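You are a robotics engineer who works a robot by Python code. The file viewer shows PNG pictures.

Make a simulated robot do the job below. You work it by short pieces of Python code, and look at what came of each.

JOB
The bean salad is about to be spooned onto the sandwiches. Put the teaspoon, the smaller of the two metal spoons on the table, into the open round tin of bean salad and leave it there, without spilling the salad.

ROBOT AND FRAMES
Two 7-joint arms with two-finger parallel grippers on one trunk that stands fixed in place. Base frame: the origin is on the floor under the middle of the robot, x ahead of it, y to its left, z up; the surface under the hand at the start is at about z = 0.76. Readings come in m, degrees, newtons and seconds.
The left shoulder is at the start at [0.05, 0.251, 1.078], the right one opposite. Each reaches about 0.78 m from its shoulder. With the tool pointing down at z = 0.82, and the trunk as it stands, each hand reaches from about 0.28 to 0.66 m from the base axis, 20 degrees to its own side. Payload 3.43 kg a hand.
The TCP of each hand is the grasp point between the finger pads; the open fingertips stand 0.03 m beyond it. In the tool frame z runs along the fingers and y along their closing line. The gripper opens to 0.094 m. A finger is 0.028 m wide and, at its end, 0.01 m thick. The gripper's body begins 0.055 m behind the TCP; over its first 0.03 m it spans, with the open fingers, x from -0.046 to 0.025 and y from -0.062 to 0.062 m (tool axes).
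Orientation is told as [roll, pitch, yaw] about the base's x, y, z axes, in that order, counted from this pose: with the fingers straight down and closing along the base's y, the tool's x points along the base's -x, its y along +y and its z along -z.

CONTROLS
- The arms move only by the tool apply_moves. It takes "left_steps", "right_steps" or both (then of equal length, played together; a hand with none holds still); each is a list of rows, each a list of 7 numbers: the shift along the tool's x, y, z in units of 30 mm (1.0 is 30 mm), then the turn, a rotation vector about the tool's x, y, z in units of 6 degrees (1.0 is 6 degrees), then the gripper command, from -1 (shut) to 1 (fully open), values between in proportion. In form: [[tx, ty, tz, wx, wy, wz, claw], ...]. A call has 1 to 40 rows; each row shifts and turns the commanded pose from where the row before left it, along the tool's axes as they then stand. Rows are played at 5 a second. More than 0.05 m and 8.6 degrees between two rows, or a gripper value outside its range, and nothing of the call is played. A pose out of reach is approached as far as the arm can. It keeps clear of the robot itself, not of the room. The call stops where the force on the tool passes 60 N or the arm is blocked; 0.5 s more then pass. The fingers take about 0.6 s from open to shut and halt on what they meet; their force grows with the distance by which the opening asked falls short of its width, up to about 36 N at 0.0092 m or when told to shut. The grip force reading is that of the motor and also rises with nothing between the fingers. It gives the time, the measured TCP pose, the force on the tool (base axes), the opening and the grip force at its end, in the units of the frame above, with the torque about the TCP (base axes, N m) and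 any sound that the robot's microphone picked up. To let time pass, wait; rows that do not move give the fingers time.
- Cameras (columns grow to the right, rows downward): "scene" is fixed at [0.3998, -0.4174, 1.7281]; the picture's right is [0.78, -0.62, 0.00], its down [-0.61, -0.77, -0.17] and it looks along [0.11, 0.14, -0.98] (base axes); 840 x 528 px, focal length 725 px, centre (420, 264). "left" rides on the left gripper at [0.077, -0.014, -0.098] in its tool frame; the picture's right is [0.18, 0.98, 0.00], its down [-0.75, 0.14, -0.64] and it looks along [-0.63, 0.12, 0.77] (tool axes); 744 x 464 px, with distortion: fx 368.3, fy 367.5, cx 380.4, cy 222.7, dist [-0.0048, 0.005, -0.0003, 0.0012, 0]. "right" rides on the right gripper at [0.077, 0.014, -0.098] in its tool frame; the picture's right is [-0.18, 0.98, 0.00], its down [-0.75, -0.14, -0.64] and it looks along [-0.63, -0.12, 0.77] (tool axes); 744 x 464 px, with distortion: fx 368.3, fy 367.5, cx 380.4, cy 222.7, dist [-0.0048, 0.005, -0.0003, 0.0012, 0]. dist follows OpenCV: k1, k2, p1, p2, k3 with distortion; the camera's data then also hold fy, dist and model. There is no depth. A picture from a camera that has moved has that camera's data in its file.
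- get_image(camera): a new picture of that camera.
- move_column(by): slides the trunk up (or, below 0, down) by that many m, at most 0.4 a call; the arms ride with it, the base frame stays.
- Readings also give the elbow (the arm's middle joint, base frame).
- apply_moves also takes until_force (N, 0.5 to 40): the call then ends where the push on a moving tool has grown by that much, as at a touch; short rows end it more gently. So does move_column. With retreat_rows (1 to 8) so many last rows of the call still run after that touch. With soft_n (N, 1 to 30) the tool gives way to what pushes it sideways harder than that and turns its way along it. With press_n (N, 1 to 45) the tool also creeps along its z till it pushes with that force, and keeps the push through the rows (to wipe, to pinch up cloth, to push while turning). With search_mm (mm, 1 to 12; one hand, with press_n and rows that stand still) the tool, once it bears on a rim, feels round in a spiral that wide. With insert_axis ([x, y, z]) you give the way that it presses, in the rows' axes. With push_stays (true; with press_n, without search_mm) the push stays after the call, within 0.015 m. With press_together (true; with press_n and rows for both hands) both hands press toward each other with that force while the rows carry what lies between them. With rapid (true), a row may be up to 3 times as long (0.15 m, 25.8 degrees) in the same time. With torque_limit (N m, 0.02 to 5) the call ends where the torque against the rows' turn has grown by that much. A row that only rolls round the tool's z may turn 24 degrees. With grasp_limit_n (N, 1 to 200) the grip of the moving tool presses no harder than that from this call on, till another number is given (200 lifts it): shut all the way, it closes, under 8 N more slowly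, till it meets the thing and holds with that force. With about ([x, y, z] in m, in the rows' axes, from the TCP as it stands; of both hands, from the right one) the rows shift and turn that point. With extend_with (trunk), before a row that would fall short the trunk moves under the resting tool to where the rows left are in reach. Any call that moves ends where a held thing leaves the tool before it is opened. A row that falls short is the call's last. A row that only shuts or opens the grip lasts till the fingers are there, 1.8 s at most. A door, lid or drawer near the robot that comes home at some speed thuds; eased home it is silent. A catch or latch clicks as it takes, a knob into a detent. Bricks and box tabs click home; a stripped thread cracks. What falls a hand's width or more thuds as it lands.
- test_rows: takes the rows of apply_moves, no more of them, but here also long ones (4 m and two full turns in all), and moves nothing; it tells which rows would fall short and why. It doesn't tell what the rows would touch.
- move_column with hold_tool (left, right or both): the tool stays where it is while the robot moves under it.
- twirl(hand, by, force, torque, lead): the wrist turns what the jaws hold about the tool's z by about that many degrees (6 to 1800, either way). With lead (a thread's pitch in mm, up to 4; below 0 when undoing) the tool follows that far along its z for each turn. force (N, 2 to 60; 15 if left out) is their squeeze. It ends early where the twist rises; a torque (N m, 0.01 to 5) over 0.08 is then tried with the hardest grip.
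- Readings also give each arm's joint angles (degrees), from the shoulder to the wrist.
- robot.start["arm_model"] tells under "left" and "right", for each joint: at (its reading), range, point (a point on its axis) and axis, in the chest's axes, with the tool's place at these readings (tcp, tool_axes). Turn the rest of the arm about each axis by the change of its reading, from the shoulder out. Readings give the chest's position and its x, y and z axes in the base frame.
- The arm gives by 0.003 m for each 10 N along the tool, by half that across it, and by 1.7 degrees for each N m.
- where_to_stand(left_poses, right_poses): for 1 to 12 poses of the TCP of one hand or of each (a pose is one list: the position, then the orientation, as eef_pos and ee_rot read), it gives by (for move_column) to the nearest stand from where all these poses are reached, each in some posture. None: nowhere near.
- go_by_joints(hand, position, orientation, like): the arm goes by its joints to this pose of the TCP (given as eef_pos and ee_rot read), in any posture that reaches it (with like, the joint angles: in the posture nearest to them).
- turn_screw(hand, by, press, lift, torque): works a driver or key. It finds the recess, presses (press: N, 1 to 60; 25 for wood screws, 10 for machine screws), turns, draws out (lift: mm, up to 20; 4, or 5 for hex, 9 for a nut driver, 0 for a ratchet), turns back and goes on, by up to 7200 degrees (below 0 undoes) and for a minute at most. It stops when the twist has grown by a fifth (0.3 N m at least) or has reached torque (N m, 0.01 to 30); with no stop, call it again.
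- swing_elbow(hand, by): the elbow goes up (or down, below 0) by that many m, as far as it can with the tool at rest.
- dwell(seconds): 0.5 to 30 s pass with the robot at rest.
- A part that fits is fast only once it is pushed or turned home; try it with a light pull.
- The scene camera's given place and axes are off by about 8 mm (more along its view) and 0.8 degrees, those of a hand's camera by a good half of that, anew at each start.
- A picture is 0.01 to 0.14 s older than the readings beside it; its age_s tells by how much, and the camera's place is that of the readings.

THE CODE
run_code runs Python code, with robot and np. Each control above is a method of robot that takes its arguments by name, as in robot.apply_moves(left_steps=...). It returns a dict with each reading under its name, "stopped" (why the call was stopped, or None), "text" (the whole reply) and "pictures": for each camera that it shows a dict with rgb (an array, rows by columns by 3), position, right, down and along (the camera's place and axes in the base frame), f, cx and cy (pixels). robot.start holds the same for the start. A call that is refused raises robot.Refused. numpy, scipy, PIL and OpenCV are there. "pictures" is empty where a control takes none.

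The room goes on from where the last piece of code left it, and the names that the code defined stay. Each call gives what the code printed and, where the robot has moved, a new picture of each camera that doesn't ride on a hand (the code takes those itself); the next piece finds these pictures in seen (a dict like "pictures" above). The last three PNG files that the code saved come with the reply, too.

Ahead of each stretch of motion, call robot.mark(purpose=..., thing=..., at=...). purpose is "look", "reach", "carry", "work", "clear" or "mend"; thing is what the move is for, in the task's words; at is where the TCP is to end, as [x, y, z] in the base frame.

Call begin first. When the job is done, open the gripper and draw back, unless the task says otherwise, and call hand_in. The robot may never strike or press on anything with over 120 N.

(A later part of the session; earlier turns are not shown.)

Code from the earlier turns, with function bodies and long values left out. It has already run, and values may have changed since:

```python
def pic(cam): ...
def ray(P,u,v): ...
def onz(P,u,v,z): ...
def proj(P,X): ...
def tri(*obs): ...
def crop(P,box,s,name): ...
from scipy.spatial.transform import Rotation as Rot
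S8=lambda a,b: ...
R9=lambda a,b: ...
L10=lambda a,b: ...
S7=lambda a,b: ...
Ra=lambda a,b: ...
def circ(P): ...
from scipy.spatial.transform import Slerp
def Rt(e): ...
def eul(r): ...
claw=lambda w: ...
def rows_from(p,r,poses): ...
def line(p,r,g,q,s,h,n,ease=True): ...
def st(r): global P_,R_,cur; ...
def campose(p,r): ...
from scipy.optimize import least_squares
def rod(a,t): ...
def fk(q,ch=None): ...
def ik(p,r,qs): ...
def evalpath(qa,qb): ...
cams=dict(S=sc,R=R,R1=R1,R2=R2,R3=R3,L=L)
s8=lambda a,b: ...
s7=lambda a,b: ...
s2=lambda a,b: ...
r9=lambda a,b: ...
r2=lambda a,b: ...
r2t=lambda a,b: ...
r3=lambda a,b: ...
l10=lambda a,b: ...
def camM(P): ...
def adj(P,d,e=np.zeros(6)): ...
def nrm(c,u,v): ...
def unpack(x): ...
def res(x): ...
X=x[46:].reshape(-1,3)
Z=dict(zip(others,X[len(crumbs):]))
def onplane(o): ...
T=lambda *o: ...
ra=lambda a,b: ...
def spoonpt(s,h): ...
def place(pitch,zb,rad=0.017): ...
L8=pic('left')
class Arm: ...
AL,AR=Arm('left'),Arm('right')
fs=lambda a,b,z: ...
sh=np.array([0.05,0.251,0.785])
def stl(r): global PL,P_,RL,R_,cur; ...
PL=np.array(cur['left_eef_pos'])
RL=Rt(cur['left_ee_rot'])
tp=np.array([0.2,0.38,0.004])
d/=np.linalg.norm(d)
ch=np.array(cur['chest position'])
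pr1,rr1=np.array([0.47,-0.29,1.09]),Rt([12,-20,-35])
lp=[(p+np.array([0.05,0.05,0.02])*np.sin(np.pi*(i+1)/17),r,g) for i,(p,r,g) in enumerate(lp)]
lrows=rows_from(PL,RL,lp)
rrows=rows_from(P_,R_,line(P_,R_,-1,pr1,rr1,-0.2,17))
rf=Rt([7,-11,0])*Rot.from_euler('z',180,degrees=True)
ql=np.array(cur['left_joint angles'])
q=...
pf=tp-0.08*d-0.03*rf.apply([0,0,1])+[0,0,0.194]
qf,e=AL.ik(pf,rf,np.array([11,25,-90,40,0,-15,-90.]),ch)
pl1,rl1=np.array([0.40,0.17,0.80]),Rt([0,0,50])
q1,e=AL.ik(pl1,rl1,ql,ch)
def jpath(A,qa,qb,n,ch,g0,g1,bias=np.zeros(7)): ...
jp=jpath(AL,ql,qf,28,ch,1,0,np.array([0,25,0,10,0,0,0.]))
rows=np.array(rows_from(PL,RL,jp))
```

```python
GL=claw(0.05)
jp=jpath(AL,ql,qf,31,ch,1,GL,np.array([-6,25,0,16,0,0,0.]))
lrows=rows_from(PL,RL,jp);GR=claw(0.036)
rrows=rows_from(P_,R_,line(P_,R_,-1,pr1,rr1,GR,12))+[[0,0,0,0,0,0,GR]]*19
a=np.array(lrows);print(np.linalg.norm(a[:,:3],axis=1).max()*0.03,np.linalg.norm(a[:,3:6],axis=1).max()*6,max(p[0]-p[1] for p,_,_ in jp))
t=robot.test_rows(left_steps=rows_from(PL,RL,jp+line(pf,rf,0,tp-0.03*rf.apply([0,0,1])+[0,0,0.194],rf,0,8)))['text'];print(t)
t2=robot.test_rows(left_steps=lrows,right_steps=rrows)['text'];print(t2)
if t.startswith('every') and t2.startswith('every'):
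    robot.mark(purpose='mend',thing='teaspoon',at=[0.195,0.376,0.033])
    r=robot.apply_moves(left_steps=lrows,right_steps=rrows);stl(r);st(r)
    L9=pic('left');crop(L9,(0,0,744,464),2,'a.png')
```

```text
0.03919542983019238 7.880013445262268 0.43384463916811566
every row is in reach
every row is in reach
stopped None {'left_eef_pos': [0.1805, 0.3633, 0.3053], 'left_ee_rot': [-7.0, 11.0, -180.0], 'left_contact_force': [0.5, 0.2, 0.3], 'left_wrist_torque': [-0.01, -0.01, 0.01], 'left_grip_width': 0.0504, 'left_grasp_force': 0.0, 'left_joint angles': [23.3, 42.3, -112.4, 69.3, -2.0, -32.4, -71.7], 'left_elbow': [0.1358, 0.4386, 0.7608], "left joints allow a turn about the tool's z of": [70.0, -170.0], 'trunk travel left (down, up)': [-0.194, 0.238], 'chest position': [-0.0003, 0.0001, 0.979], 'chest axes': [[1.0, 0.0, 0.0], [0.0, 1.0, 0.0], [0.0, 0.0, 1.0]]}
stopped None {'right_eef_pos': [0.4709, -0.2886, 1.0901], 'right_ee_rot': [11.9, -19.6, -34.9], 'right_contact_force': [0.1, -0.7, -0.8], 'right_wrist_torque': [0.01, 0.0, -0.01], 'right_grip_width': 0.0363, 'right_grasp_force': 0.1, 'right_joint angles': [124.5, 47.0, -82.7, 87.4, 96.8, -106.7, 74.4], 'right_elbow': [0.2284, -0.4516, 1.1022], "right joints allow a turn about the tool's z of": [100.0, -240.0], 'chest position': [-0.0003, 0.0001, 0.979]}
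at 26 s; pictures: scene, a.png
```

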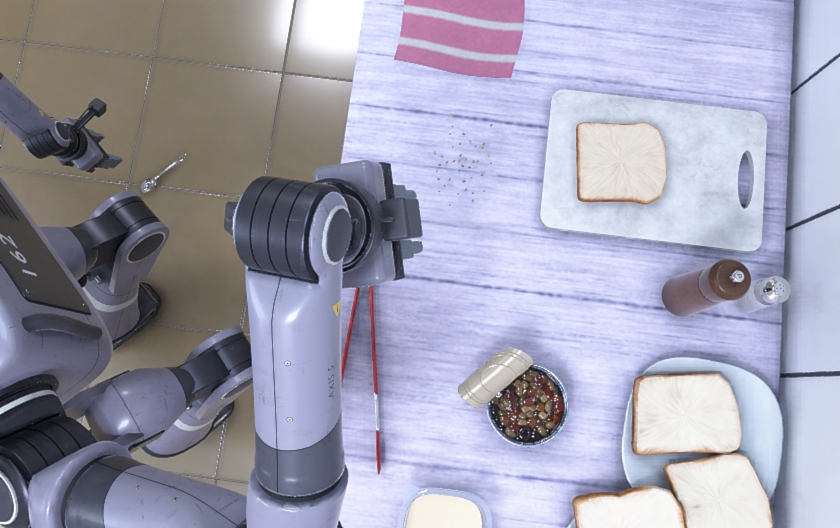

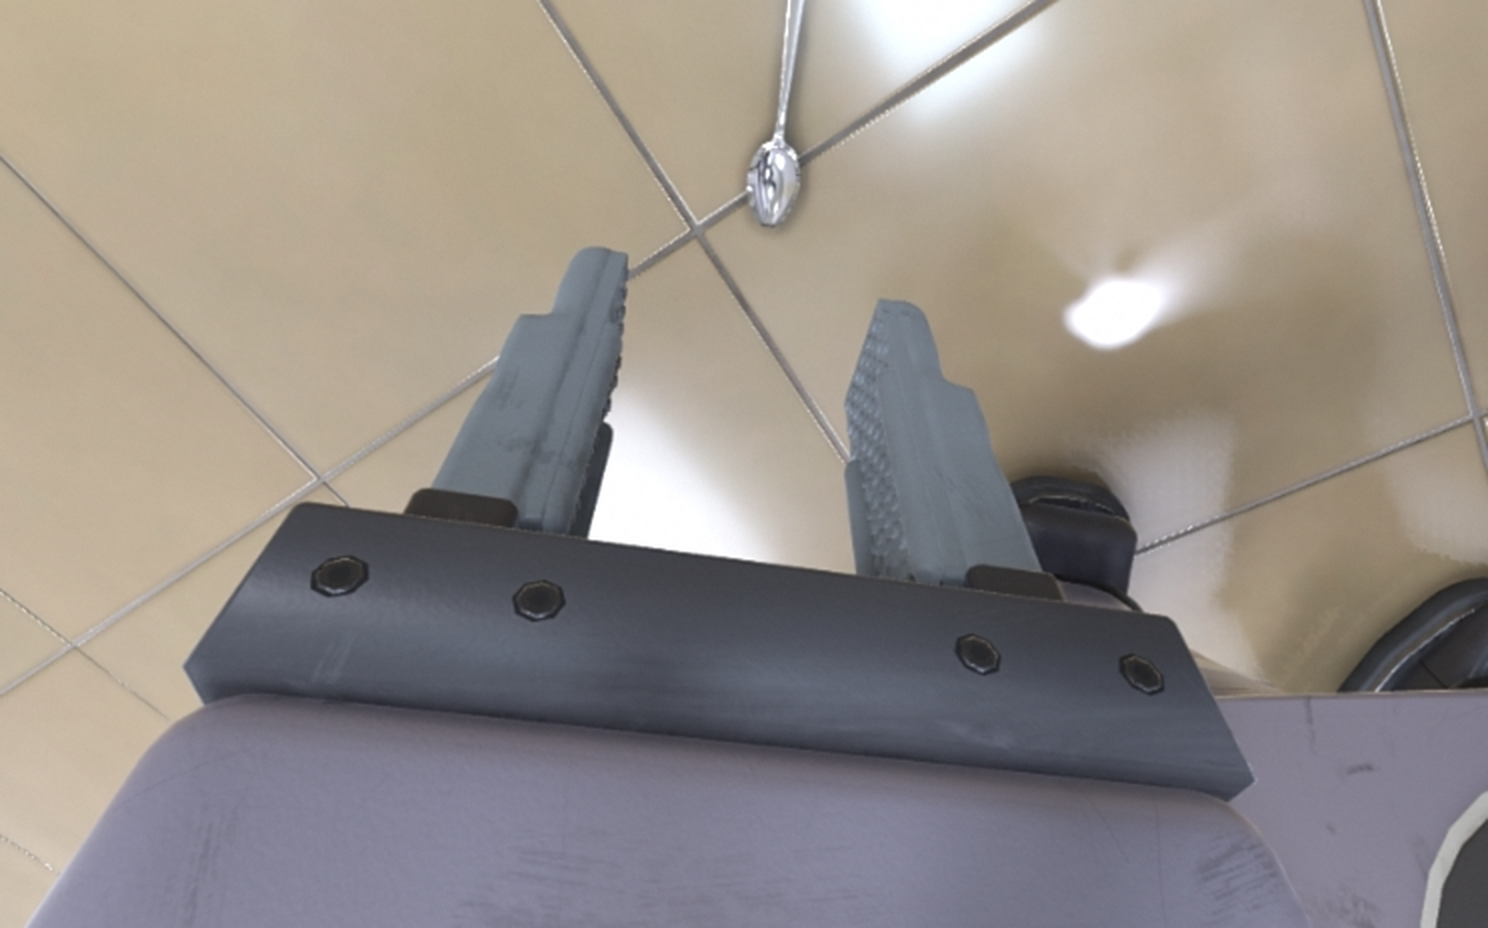

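```python
print(onz(L9,384,113,0.008),onz(L9,389,70,0.008))
PL9,RL9=PL.copy(),RL
r=robot.move_column(by=-0.194);stl(r);st(r)
L10_=pic('left');crop(L10_,(0,0,744,464),2,'a.png');crop(L9,(340,0,430,125),8,'b.png');crop(L10_,(300,0,460,200),6,'c.png')
PL10,RL10=PL.copy(),RL
```

```text
[0.1524 0.3794 0.008 ] [0.196  0.3835 0.008 ]
stopped None {'left_eef_pos': [0.1789, 0.3631, 0.1117], 'left_ee_rot': [-7.1, 11.2, 180.0], 'left_contact_force': [0.8, -0.9, 0.4], 'left_wrist_torque': [-0.03, 0.01, 0.01], 'left_grip_width': 0.0504, 'left_grasp_force': 0.0, 'left_joint angles': [23.6, 42.4, -112.8, 69.6, -2.1, -32.5, -71.3], 'left_elbow': [0.1363, 0.4381, 0.5673], 'trunk travel left (down, up)': [0.0, 0.432], 'chest position': [-0.0005, 0.0006, 0.7847], 'chest axes': [[1.0, 0.0, 0.0], [0.0, 1.0, 0.0], [0.0, 0.0, 1.0]]}
stopped None {'right_eef_pos': [0.4715, -0.2888, 0.8978], 'right_ee_rot': [12.0, -19.6, -34.9], 'right_contact_force': [-0.1, -0.8, 0.5], 'right_wrist_torque': [0.0, -0.01, 0.02], 'right_grip_width': 0.0363, 'right_grasp_force': 0.1, 'right_joint angles': [124.8, 46.9, -82.8, 87.1, 96.9, -106.8, 74.2], 'right_elbow': [0.2247, -0.4551, 0.9119], 'chest position': [-0.0005, 0.0006, 0.7847]}
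at 29 s; pictures: scene, a.png, b.png, c.png
```

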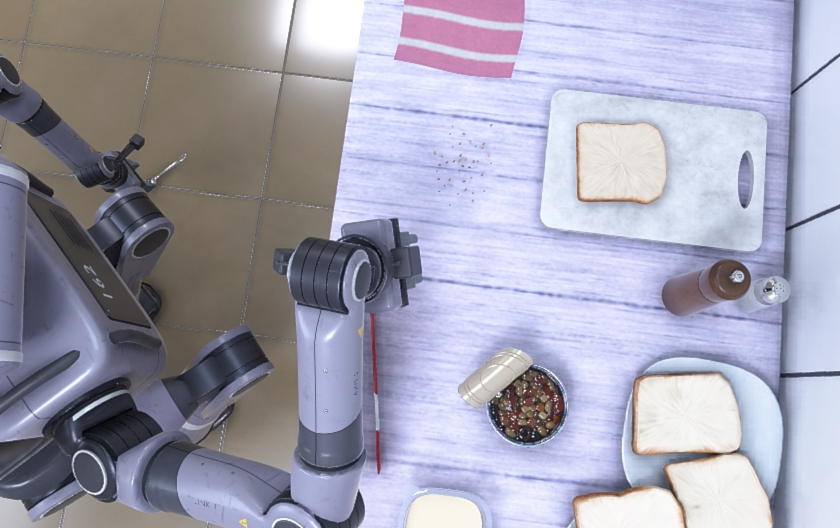

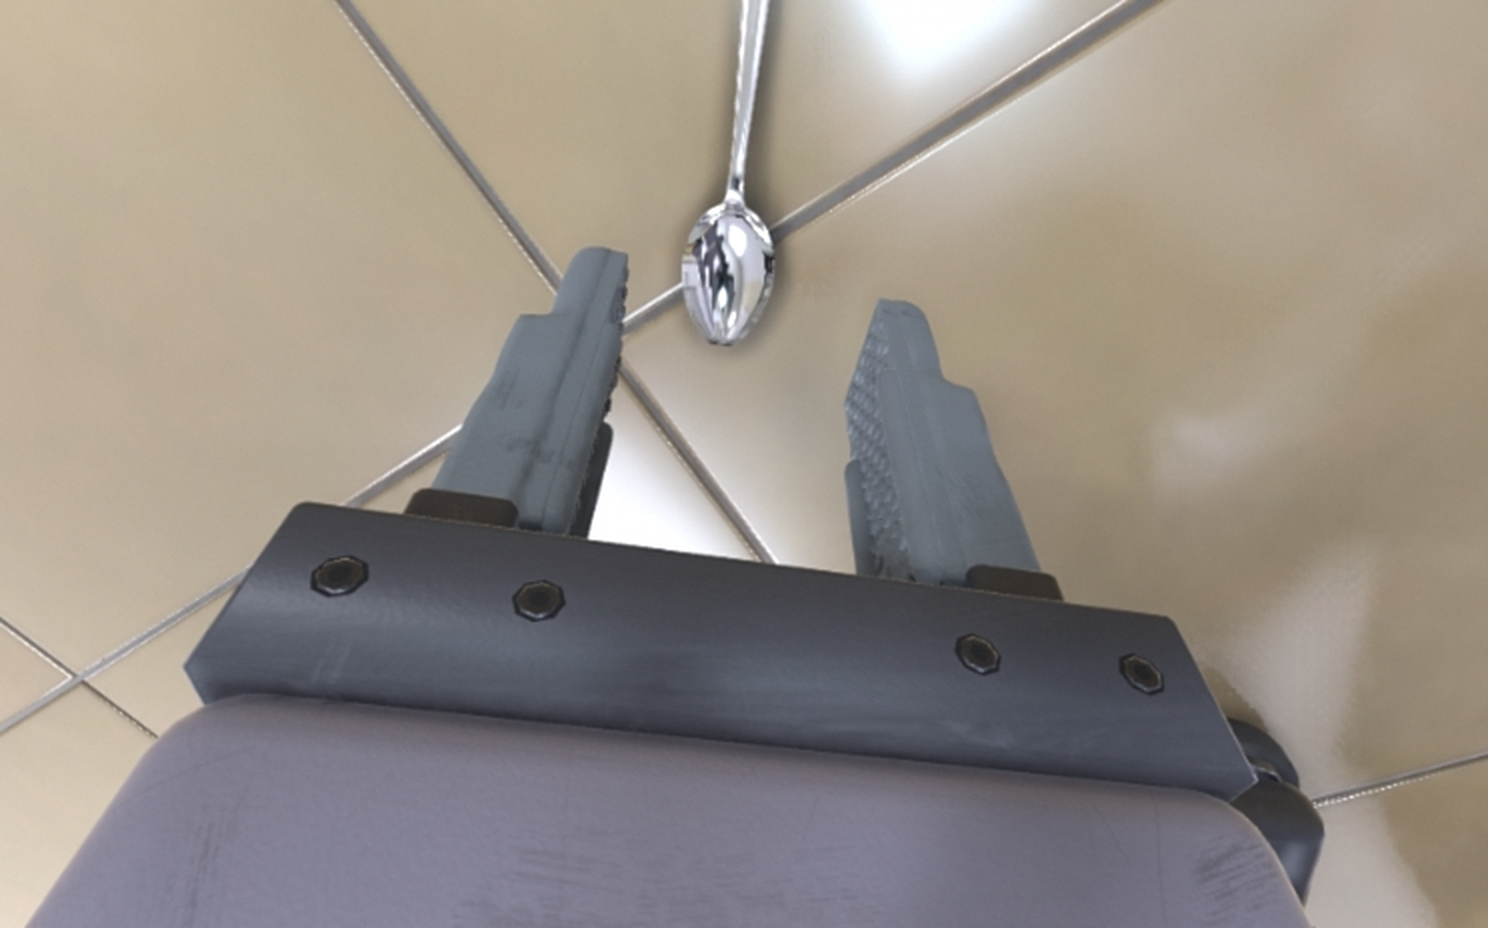

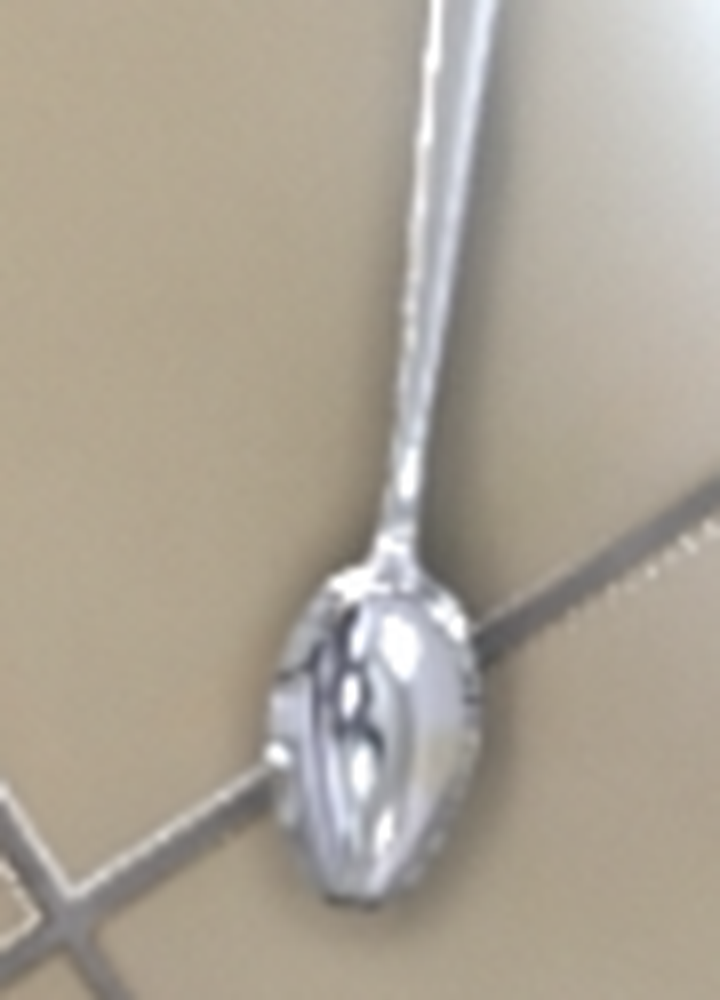

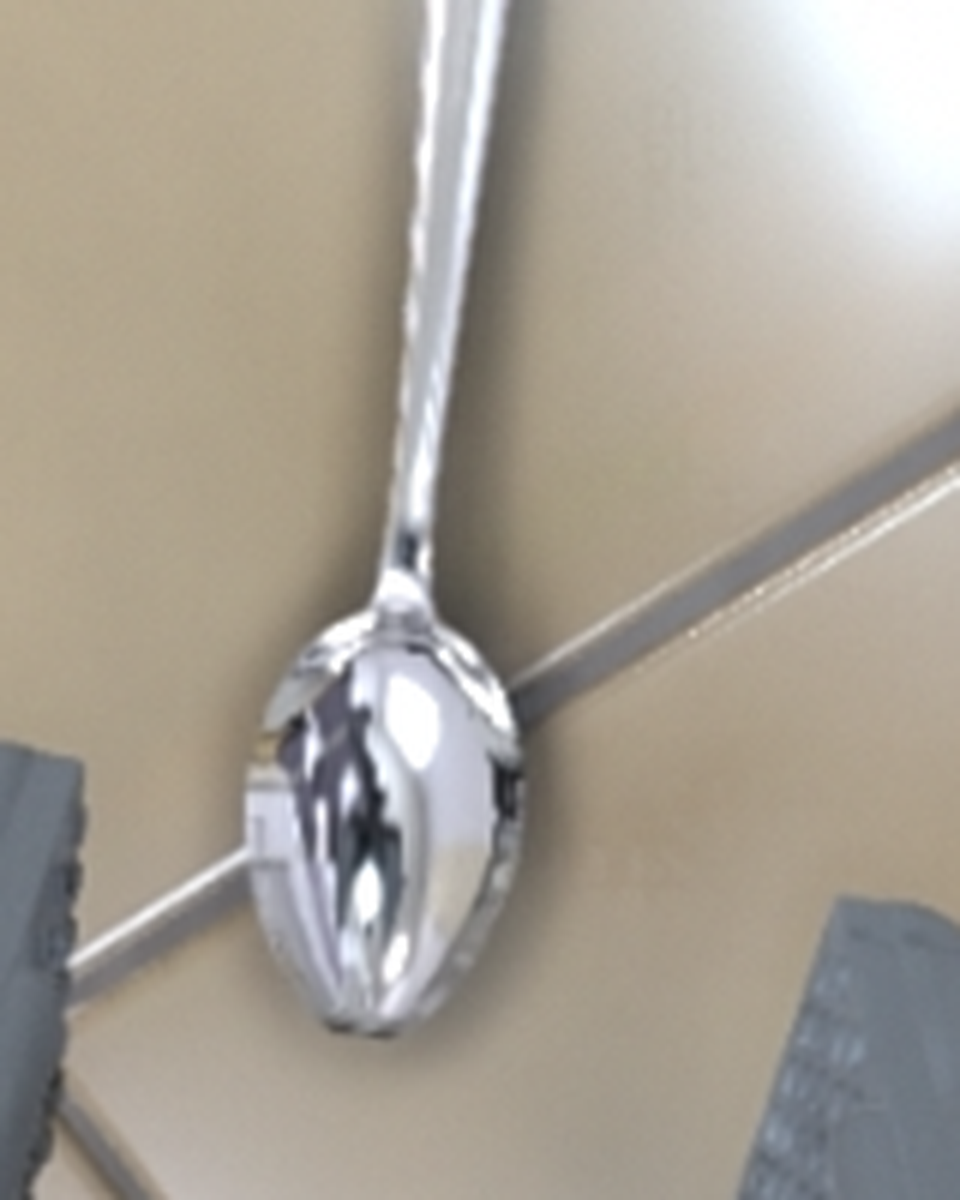

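```python
def toolcam(P,p,r):
    T=dict(P);T['position']=r.inv().apply(P['position']-p)
    for k in ('right','down','along'):T[k]=r.inv().apply(P[k])
    return T
TcL=toolcam(L10_,PL10,RL10);print(TcL['position'])
cams.update(L9=L9,L10=L10_,L8=L8)
fo=[(-0.0258,0.013,nrm('L10',314,126.5)),(0.0258,0.013,nrm('L10',439,149.5)),(-0.0477,0.013,nrm('L8',258.5,117)),(0.0477,0.013,nrm('L8',489.5,158.5))]
fixed=[(Z['end'],'L',nrm(*l10(494,337))),(X[14],'L',nrm(*l10(362,455))),(X[15],'L',nrm(*l10(265,393))),(Z['tongring'],'L',nrm('L',154,33)),(Z['tongring'],'L8',nrm('L8',88.7,66))]
free=[[('L9',340+352/8,908/8),('L10',300+365/6,1036/6)],[('L9',340+394/8,562/8),('L10',300+404/6,610/6)],[('L9',159.5,239.5),('L10',38.5,339.5)]]
fobs2=[(i,c,nrm(c,u,v)) for i,o in enumerate(free) for c,u,v in o]
def resL(x):
    o=[];T=adj(TcL,x[:6]);Y=x[6:].reshape(-1,3)
    def e(P,p,n,s):
        d=camM(P).T@(p-P['position']);return list((d[:2]/d[2]-n)*368/s)
    for y,xx,n in fo:o+=e(T,np.array([xx,y,0.0309]),n,1.0)
    for p,c,n in fixed:o+=e(adj(cams[c],x[:6]),p,n,1.5)
    for i,c,n in fobs2:o+=e(adj(cams[c],x[:6]),Y[i],n,1.0)
    return np.array(o+[Y[2,2]/0.001]+list(x[:3]/0.004)+list(x[3:6]/0.006))
sL=least_squares(resL,np.r_[np.zeros(6),0.152,0.379,0.01,0.196,0.383,0.01,0,0.6,0],x_scale=0.001);dL=sL.x[:6];print(sL.cost,dL,sL.x[6:].reshape(-1,3))
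Q=adj(L10_,dL)
ft=onz(Q,300+365/6,1036/6,0.0108);fn=onz(Q,300+404/6,610/6,0.0115);fh=onz(Q,300+468/6,0,0.007);print(ft,fn,fh)
fa=fh-ft;fa[2]=0;fa/=np.linalg.norm(fa);yawF=np.degrees(np.arctan2(fa[1],fa[0]));print(yawF)
ch=np.array(cur['chest position']);shL=ch+AL.PT[1]
for dd in (0.058,0.061,0.065):
  for ro,pi_ in ((9.5,-11.5),(7,-11.5),(7,-9),(5,-9)):
    rr=Rt([ro,pi_,yawF])*Rot.from_euler('z',180,degrees=True);zz=rr.apply([0,0,1]);g=ft+dd*fa;g[2]=0.0
    w=g-0.22*zz-shL;zmin=-np.sqrt(0.5868**2-w[0]**2-w[1]**2)-w[2];print(dd,ro,pi_,round(zmin,4))
```

```text
[ 0.0777 -0.0159 -0.0977]
8.741657387898647 [ 0.0054  0.0022 -0.0083 -0.0002 -0.006  -0.0039] [[ 0.1533  0.3761  0.0119]
 [ 0.1983  0.3797  0.0186]
 [-0.0952  0.6538 -0.0003]]
[0.1528 0.376  0.0108] [0.1969 0.3802 0.0115] [0.2479 0.3849 0.007 ]
5.361692785771796
0.058 9.5 -11.5 0.005
0.058 7 -11.5 0.005
0.058 7 -9 0.0055
0.058 5 -9 0.0059
0.061 9.5 -11.5 0.0057
0.061 7 -11.5 0.0056
0.061 7 -9 0.0062
0.061 5 -9 0.0066
0.065 9.5 -11.5 0.0066
0.065 7 -11.5 0.0066
0.065 7 -9 0.0072
0.065 5 -9 0.0077
at 29 s; pictures: none, as the robot has not moved
```

```python
rF=Rt([7,-10.5,yawF])*Rot.from_euler('z',180,degrees=True);zF=rF.apply([0,0,1])
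g=ft+0.060*fa;g[2]=0.0055;pF=g-0.03*zF;print(pF)
G3=claw(0.02)
ps=line(PL,RL,GL,pF-0.014*zF,rF,G3,7)
for ex in (0,0.002,0.004):print(ex,robot.test_rows(left_steps=rows_from(PL,RL,ps+line(pF-0.014*zF,rF,G3,pF+ex*zF,rF,G3,7)))['text'])
if robot.test_rows(left_steps=rows_from(PL,RL,ps))['text'].startswith('every'):
    stl(robot.apply_moves(left_steps=rows_from(PL,RL,ps)))
    L11=pic('left');crop(L11,(222,0,522,320),4,'a.png')
```

```text
[0.2075 0.3774 0.0348]
0 every row is in reach
0.002 every row is in reach
0.004 every row is in reach
stopped None {'left_eef_pos': [0.204, 0.3742, 0.0487], 'left_ee_rot': [-6.7, 10.5, -174.8], 'left_contact_force': [0.3, 0.1, -0.4], 'left_wrist_torque': [0.0, -0.04, 0.0], 'left_grip_width': 0.0201, 'left_grasp_force': 0.1, 'left_joint angles': [19.1, 25.2, -112.9, 33.5, 7.5, -13.9, -71.6], 'left_elbow': [0.1337, 0.3599, 0.5201], "left joints allow a turn about the tool's z of": [90.0, -160.0], 'trunk travel left (down, up)': [0.0, 0.432], 'chest position': [-0.0005, 0.0006, 0.7846], 'chest axes': [[1.0, 0.0, 0.0], [0.0, 1.0, 0.0], [0.0, 0.0, 1.0]]}
at 31 s; pictures: scene, a.png
```

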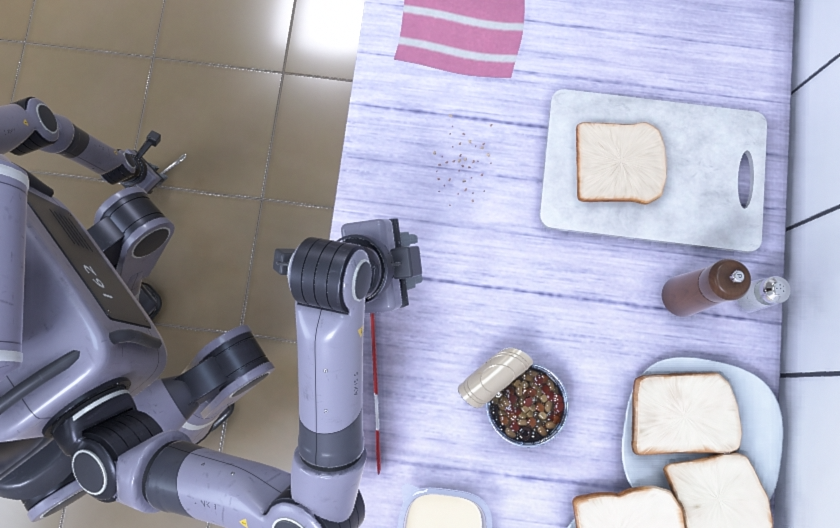

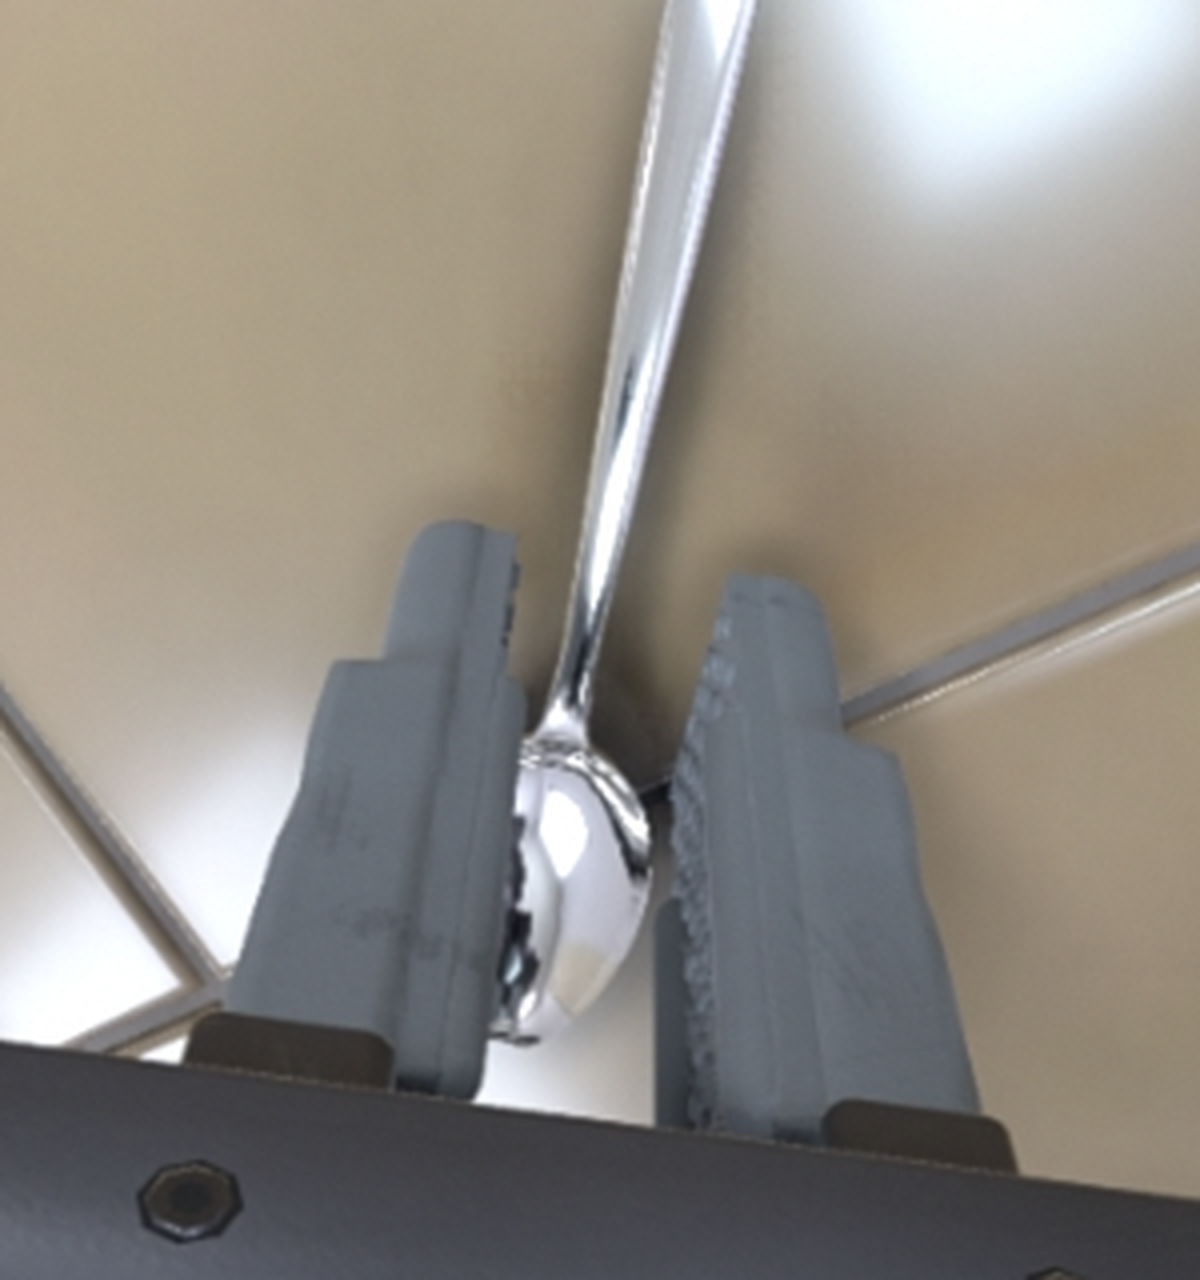

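```python
Q2=adj(L11,dL);Q9=adj(L9,dL);u4=lambda a,b:(222+a/4,b/4)
print('tip',tri((Q,300+365/6,1036/6),(Q2,*u4(511,1044))),onz(Q2,*u4(511,1044),0.0108))
print('neck',tri((Q,300+404/6,610/6),(Q2,*u4(562,738))),onz(Q2,*u4(562,738),0.0115))
print('cross',tri((Q9,347.5,116),(Q2,*u4(225,990))),onz(Q2,*u4(225,990),0),onz(Q9,347.5,116,0))
fnn=np.array([-fa[1],fa[0],0])
for a,b,h in [((535,735),(590,742),0.0115),((555,695),(591,698),0.013),((570,620),(609,624),0.0137),((587,480),(638,485),0.012),((612,300),(682,305),0.009),((666,0),(756,8),0.005)]:
    p=onz(Q2,*u4(*a),h);q=onz(Q2,*u4(*b),h);print(round((p-ft)@fa,4),round((p-ft)@fnn,4),round((q-ft)@fnn,4))
print([(proj(Q2,PL+RL.apply([xx,0.0106,0.0305]))-[222,0])*4 for xx in (0.013,0,-0.013,-0.016)])
```

```text
tip (array([0.153 , 0.3752, 0.0105]), [np.float64(0.0008051353659857742), np.float64(0.0008051353659857414)]) [0.1535 0.3744 0.0108]
neck (array([0.1967, 0.3799, 0.01  ]), [np.float64(0.00035100834188290966), np.float64(0.00035100834188295823)]) [0.1975 0.3796 0.0115]
cross (array([ 0.1376,  0.4167, -0.0042]), [np.float64(0.001353090483710173), np.float64(0.0013530904837101983)]) [0.1406 0.4144 0.    ] [0.1388 0.4175 0.    ]
0.0444 0.0026 -0.0038
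0.0504 0.0011 -0.003
0.0597 0.0009 -0.0033
0.0745 0.002 -0.0033
0.0921 0.0031 -0.004
0.1188 0.0035 -0.005
[array([717.1412, 581.832 ]), array([690.8987, 688.0898]), array([667.2392, 783.8892]), array([662.1063, 804.6728])]
at 31 s; pictures: none, as the robot has not moved
```

```python
g=ft+0.0618*fa-0.0008*fnn;g[2]=0.004;pF=g-0.03*zF;print(pF)
rows=rows_from(PL,RL,line(PL,RL,G3,pF,rF,G3,9))
t=robot.test_rows(left_steps=rows)['text'];print(t)
if t.startswith('every'):
    stl(robot.apply_moves(left_steps=rows+[[0,0,0,0,0,0,G3]],until_force=4))
    for xx in (0.013,0,-0.013):
        p=PL+RL.apply([xx,0,0.03]);print(p,(p-ft)@fa,(p-ft)@fnn)
    L12=pic('left');crop(L12,(222,0,522,320),4,'a.png')
```

```text
[0.2094 0.3768 0.0333]
every row is in reach
stopped None {'left_eef_pos': [0.2107, 0.3768, 0.0349], 'left_ee_rot': [-7.0, 10.2, -174.9], 'left_contact_force': [-0.1, -0.5, 0.8], 'left_wrist_torque': [0.01, -0.04, 0.01], 'left_grip_width': 0.0201, 'left_grasp_force': 0.0, 'left_joint angles': [16.5, 14.6, -126.6, 12.1, 33.4, -3.1, -83.0], 'left_elbow': [0.1228, 0.3115, 0.4989], "left joints allow a turn about the tool's z of": [20.0, -10.0], 'trunk travel left (down, up)': [0.0, 0.432], 'chest position': [-0.0005, 0.0006, 0.7845], 'chest axes': [[1.0, 0.0, 0.0], [0.0, 1.0, 0.0], [0.0, 0.0, 1.0]]}
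[0.2284 0.382  0.0079] 0.07579339653178459 -0.000998684238954417
[0.2156 0.3809 0.0056] 0.06299898708238874 -0.000940246637402772
[0.2029 0.3798 0.0033] 0.05020457763299288 -0.0008818090358510693
at 33 s; pictures: scene, a.png
```

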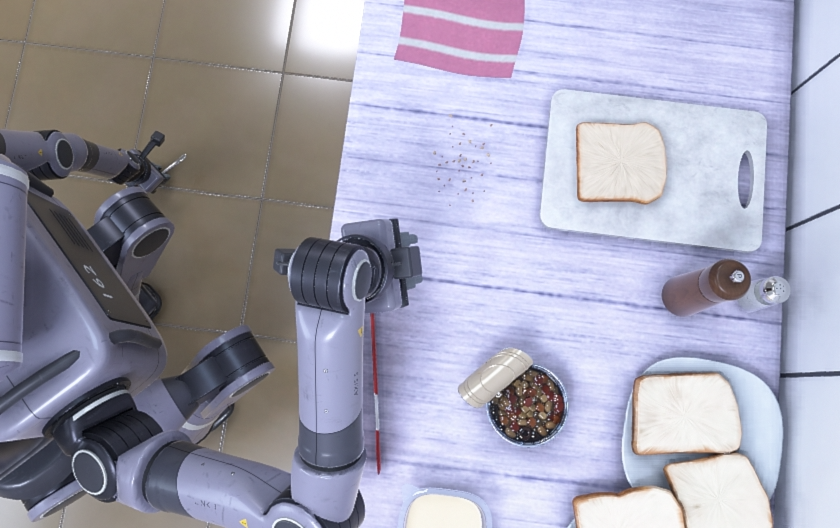

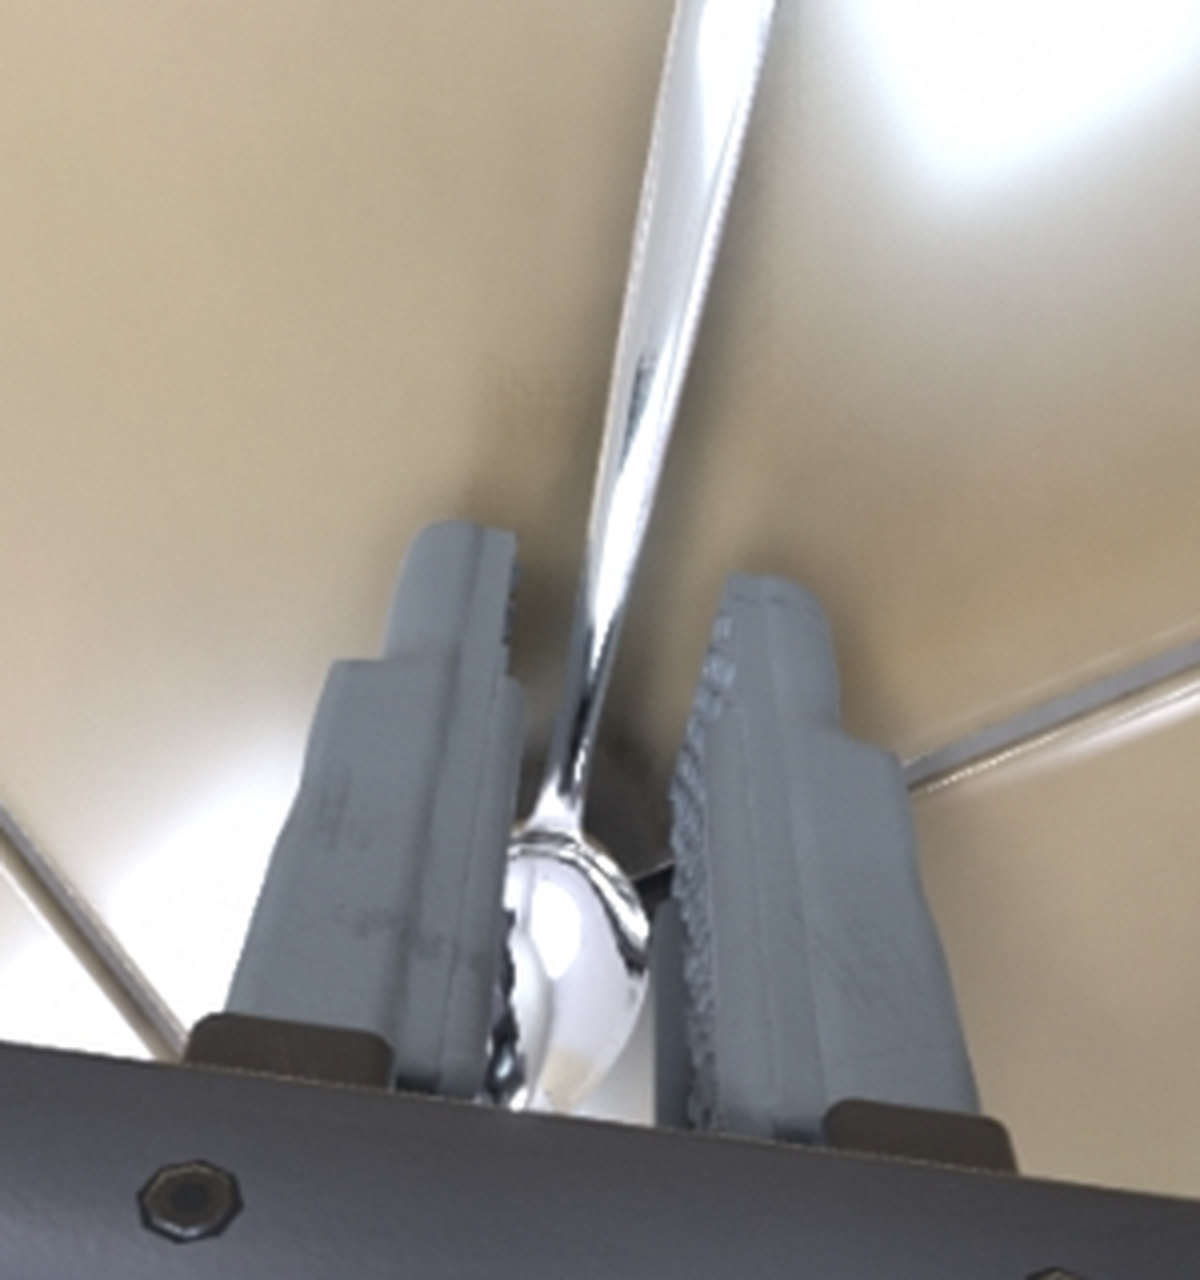

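```python
GC=claw(0.002)
rows=rows_from(PL,RL,line(PL,RL,G3,PL-0.0025*fa+[0,0,-0.0012],RL,G3,2,False))
rows[1][6]=claw(0.013)
rows+=[[0,0,0,0,0,0,claw(0.013)],[0,0,0,0,0,0,GC],[0,0,0,0,0,0,GC]]
print(robot.test_rows(left_steps=rows)['text'])
stl(robot.apply_moves(left_steps=rows))
for xx in (0.013,0,-0.013):
    p=PL+RL.apply([xx,0,0.03]);print(p,(p-ft)@fa,(p-ft)@fnn)
L13=pic('left');crop(L13,(222,0,522,320),4,'a.png');PLg,RLg=PL.copy(),RL
```

```text
every row is in reach
stopped None {'left_eef_pos': [0.2095, 0.3771, 0.0359], 'left_ee_rot': [-6.9, 10.5, -174.7], 'left_contact_force': [-0.4, -0.2, 0.0], 'left_mean force': [0.08, -0.01, 1.02], 'left_wrist_torque': [0.0, -0.01, 0.02], 'left_grip_width': 0.0053, 'left_grasp_force': 12.1, 'left_joint angles': [15.7, 14.0, -125.1, 10.6, 31.9, -2.6, -82.5], 'left_elbow': [0.1185, 0.3075, 0.5024], "left joints allow a turn about the tool's z of": [20.0, -10.0], 'trunk travel left (down, up)': [0.0, 0.432], 'chest position': [-0.0009, 0.0, 0.785], 'chest axes': [[1.0, 0.0, 0.0], [0.0, 1.0, 0.0], [0.0, 0.0, 1.0]]}
[0.2273 0.3824 0.009 ] 0.07475633684913137 -0.0005768908009561267
[0.2146 0.3812 0.0066] 0.06197403046053938 -0.0005631275464694179
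[0.2018 0.38   0.0042] 0.04919172407194738 -0.0005493642919827643
at 35 s; pictures: scene, a.png
```

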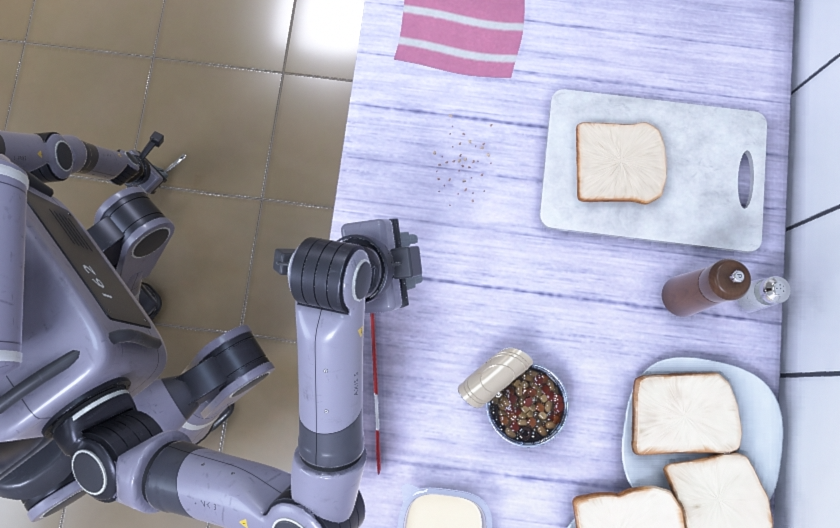

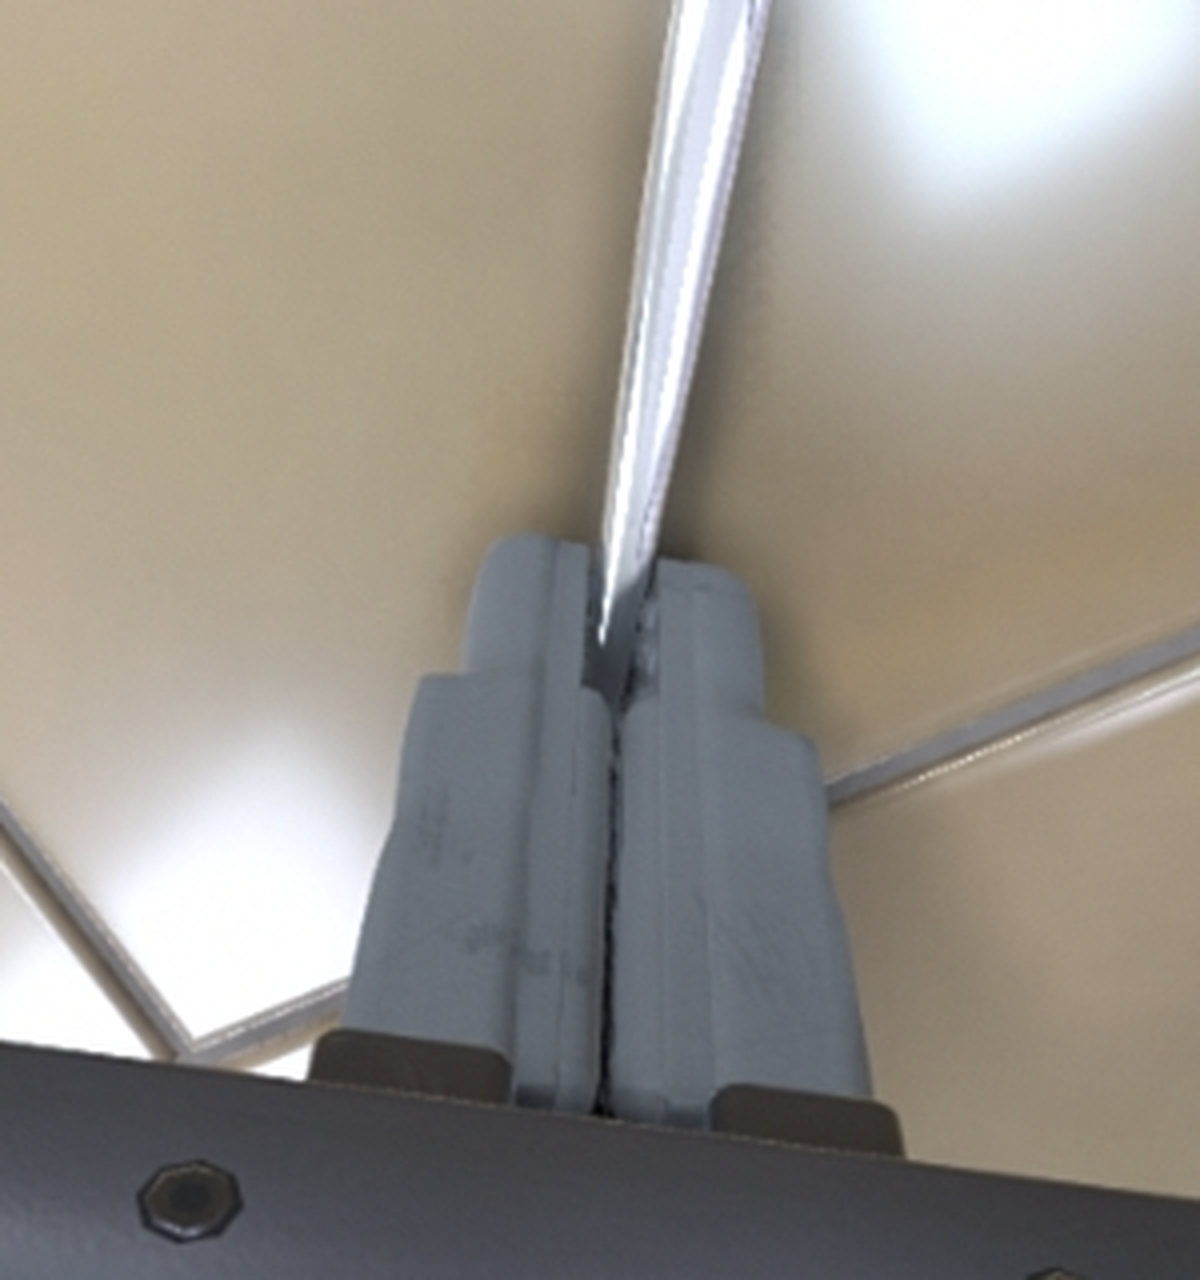

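```python
sft=np.array([-0.048,-0.028,0])
ps=[(PL+sft*t+[0,0,h],RL,GC) for t,h in ((0.1,0.002),(0.3,0.004),(0.55,0.004),(0.8,0.003),(0.95,0.001),(1,0.0))]
ft2=ft+sft
rF2=Rt([1,-5,yawF])*Rot.from_euler('z',180,degrees=True);zF2=rF2.apply([0,0,1])
g=ft2+0.0605*fa-0.0008*fnn;g[2]=0.001;pF2=g-0.03*zF2
t=robot.test_rows(left_steps=rows_from(PL,RL,ps+line(*ps[-1],pF2,rF2,G3,5)))['text'];print(t)
if t.startswith('every'):
    robot.mark(purpose='mend',thing='teaspoon',at=[float(v) for v in pF2])
    stl(robot.apply_moves(left_steps=rows_from(PL,RL,ps)))
    L14=pic('left');crop(L14,(222,0,522,320),4,'a.png')
```

```text
left hand would fall short: row 4, 5 (row 4: the arm would meet the robot's body; short by 0.012 m and 0.0 degrees; no clear posture reaches the last pose from here; with extend_with the robot looks for a place from which the rows are in reach)
at 35 s; pictures: scene
```

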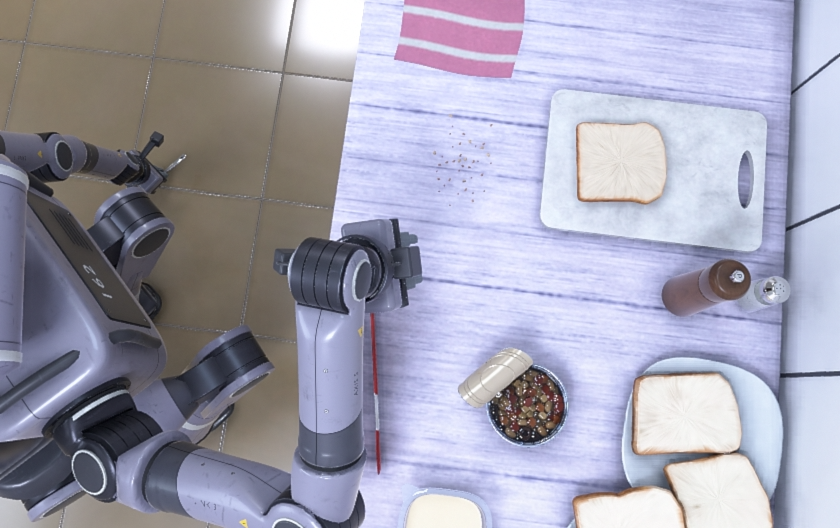

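```python
for sft in ([-0.05,-0.005,0],[-0.06,-0.008,0],[-0.06,0,0],[-0.07,0,0]):
    sft=np.array(sft)
    ps=[(PL+sft*t+[0,0,h],RL,GC) for t,h in ((0.1,0.002),(0.3,0.004),(0.55,0.004),(0.8,0.003),(0.95,0.001),(1,0.0))]
    for ro in (1,3):
        rF2=Rt([ro,-5,yawF])*Rot.from_euler('z',180,degrees=True);zF2=rF2.apply([0,0,1])
        g=ft+sft+0.0605*fa-0.0008*fnn;g[2]=0.001;pF2=g-0.03*zF2
        print(sft,ro,np.linalg.norm(g-0.22*zF2-shL),robot.test_rows(left_steps=rows_from(PL,RL,ps+line(*ps[-1],pF2,rF2,G3,5)))['text'])
```

```text
[-0.05  -0.005  0.   ] 1 0.5846265312662817 every row is in reach
[-0.05  -0.005  0.   ] 3 0.5835055541704092 every row is in reach
[-0.06  -0.008  0.   ] 1 0.5824845258182715 left hand would fall short: row 5, 6 (row 5: the arm would meet the robot's body; short by 0.006 m and 0.0 degrees; another posture of the arm reaches the last pose; with extend_with the robot looks for a place from which the rows are in reach)
[-0.06  -0.008  0.   ] 3 0.5813861004799381 left hand would fall short: row 5, 6 (row 5: the arm would meet the robot's body; short by 0.006 m and 0.0 degrees; another posture of the arm reaches the last pose; with extend_with the robot looks for a place from which the rows are in reach)
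[-0.06  0.    0.  ] 1 0.5841234970255923 every row is in reach
[-0.06  0.    0.  ] 3 0.5829233370392468 every row is in reach
[-0.07  0.    0.  ] 1 0.5827540779733552 every row is in reach
[-0.07  0.    0.  ] 3 0.5815383608036208 every row is in reach
at 35 s; pictures: scene
```

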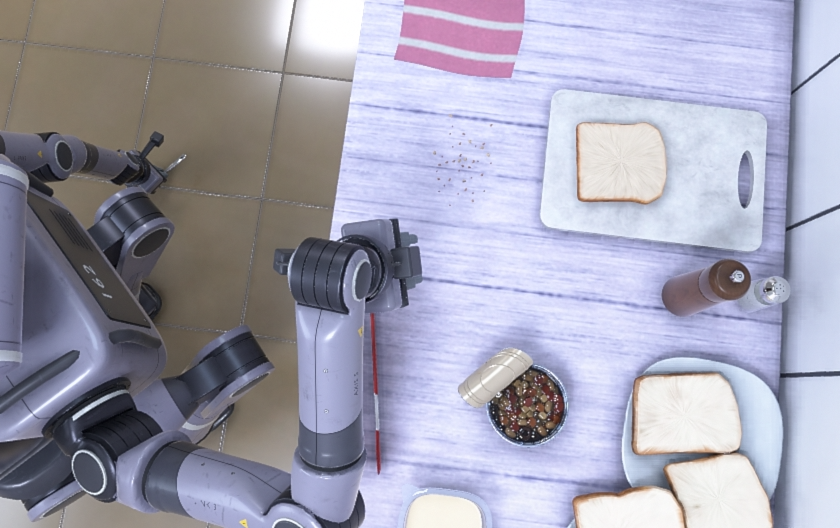

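```python
sft=np.array([-0.065,0.001,0.004])
rMid=Rt([3,-10.5,yawF])*Rot.from_euler('z',180,degrees=True)
t0=PL+RL.apply([0,0,0.03]);sl=Slerp([0,1],Rot.concatenate([RL,rMid]))
ps=[(t0+sft*t+[0,0,h]-sl(t).apply([0,0,0.03]),sl(t),GC) for t,h in ((0.1,0.004),(0.3,0.005),(0.55,0.004),(0.8,0.003),(0.95,0.001),(1,0.0))]
t=robot.test_rows(left_steps=rows_from(PL,RL,ps))['text'];print(t)
if t.startswith('every'):
    robot.mark(purpose='mend',thing='teaspoon',at=[float(v) for v in ps[-1][0]])
    stl(robot.apply_moves(left_steps=rows_from(PL,RL,ps)))
    L14=pic('left');crop(L14,(222,0,522,320),4,'a.png');print(PL+RL.apply([0,0,0.03]),t0)
```

```text
every row is in reach
stopped None {'left_eef_pos': [0.1434, 0.3768, 0.0401], 'left_ee_rot': [-3.3, 10.3, -174.8], 'left_contact_force': [0.0, 0.0, 0.3], 'left_wrist_torque': [-0.01, -0.02, -0.04], 'left_grip_width': 0.0053, 'left_grasp_force': 12.0, 'left_joint angles': [5.4, 27.5, -87.4, 32.8, -20.4, -9.9, -66.8], 'left_elbow': [0.0772, 0.3733, 0.5117], "left joints allow a turn about the tool's z of": [70.0, -140.0], 'trunk travel left (down, up)': [0.0, 0.432], 'chest position': [-0.0009, 0.0, 0.7845], 'chest axes': [[1.0, 0.0, 0.0], [0.0, 1.0, 0.0], [0.0, 0.0, 1.0]]}
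[0.1486 0.379  0.0106] [0.2146 0.3812 0.0066]
at 37 s; pictures: scene, a.png
```

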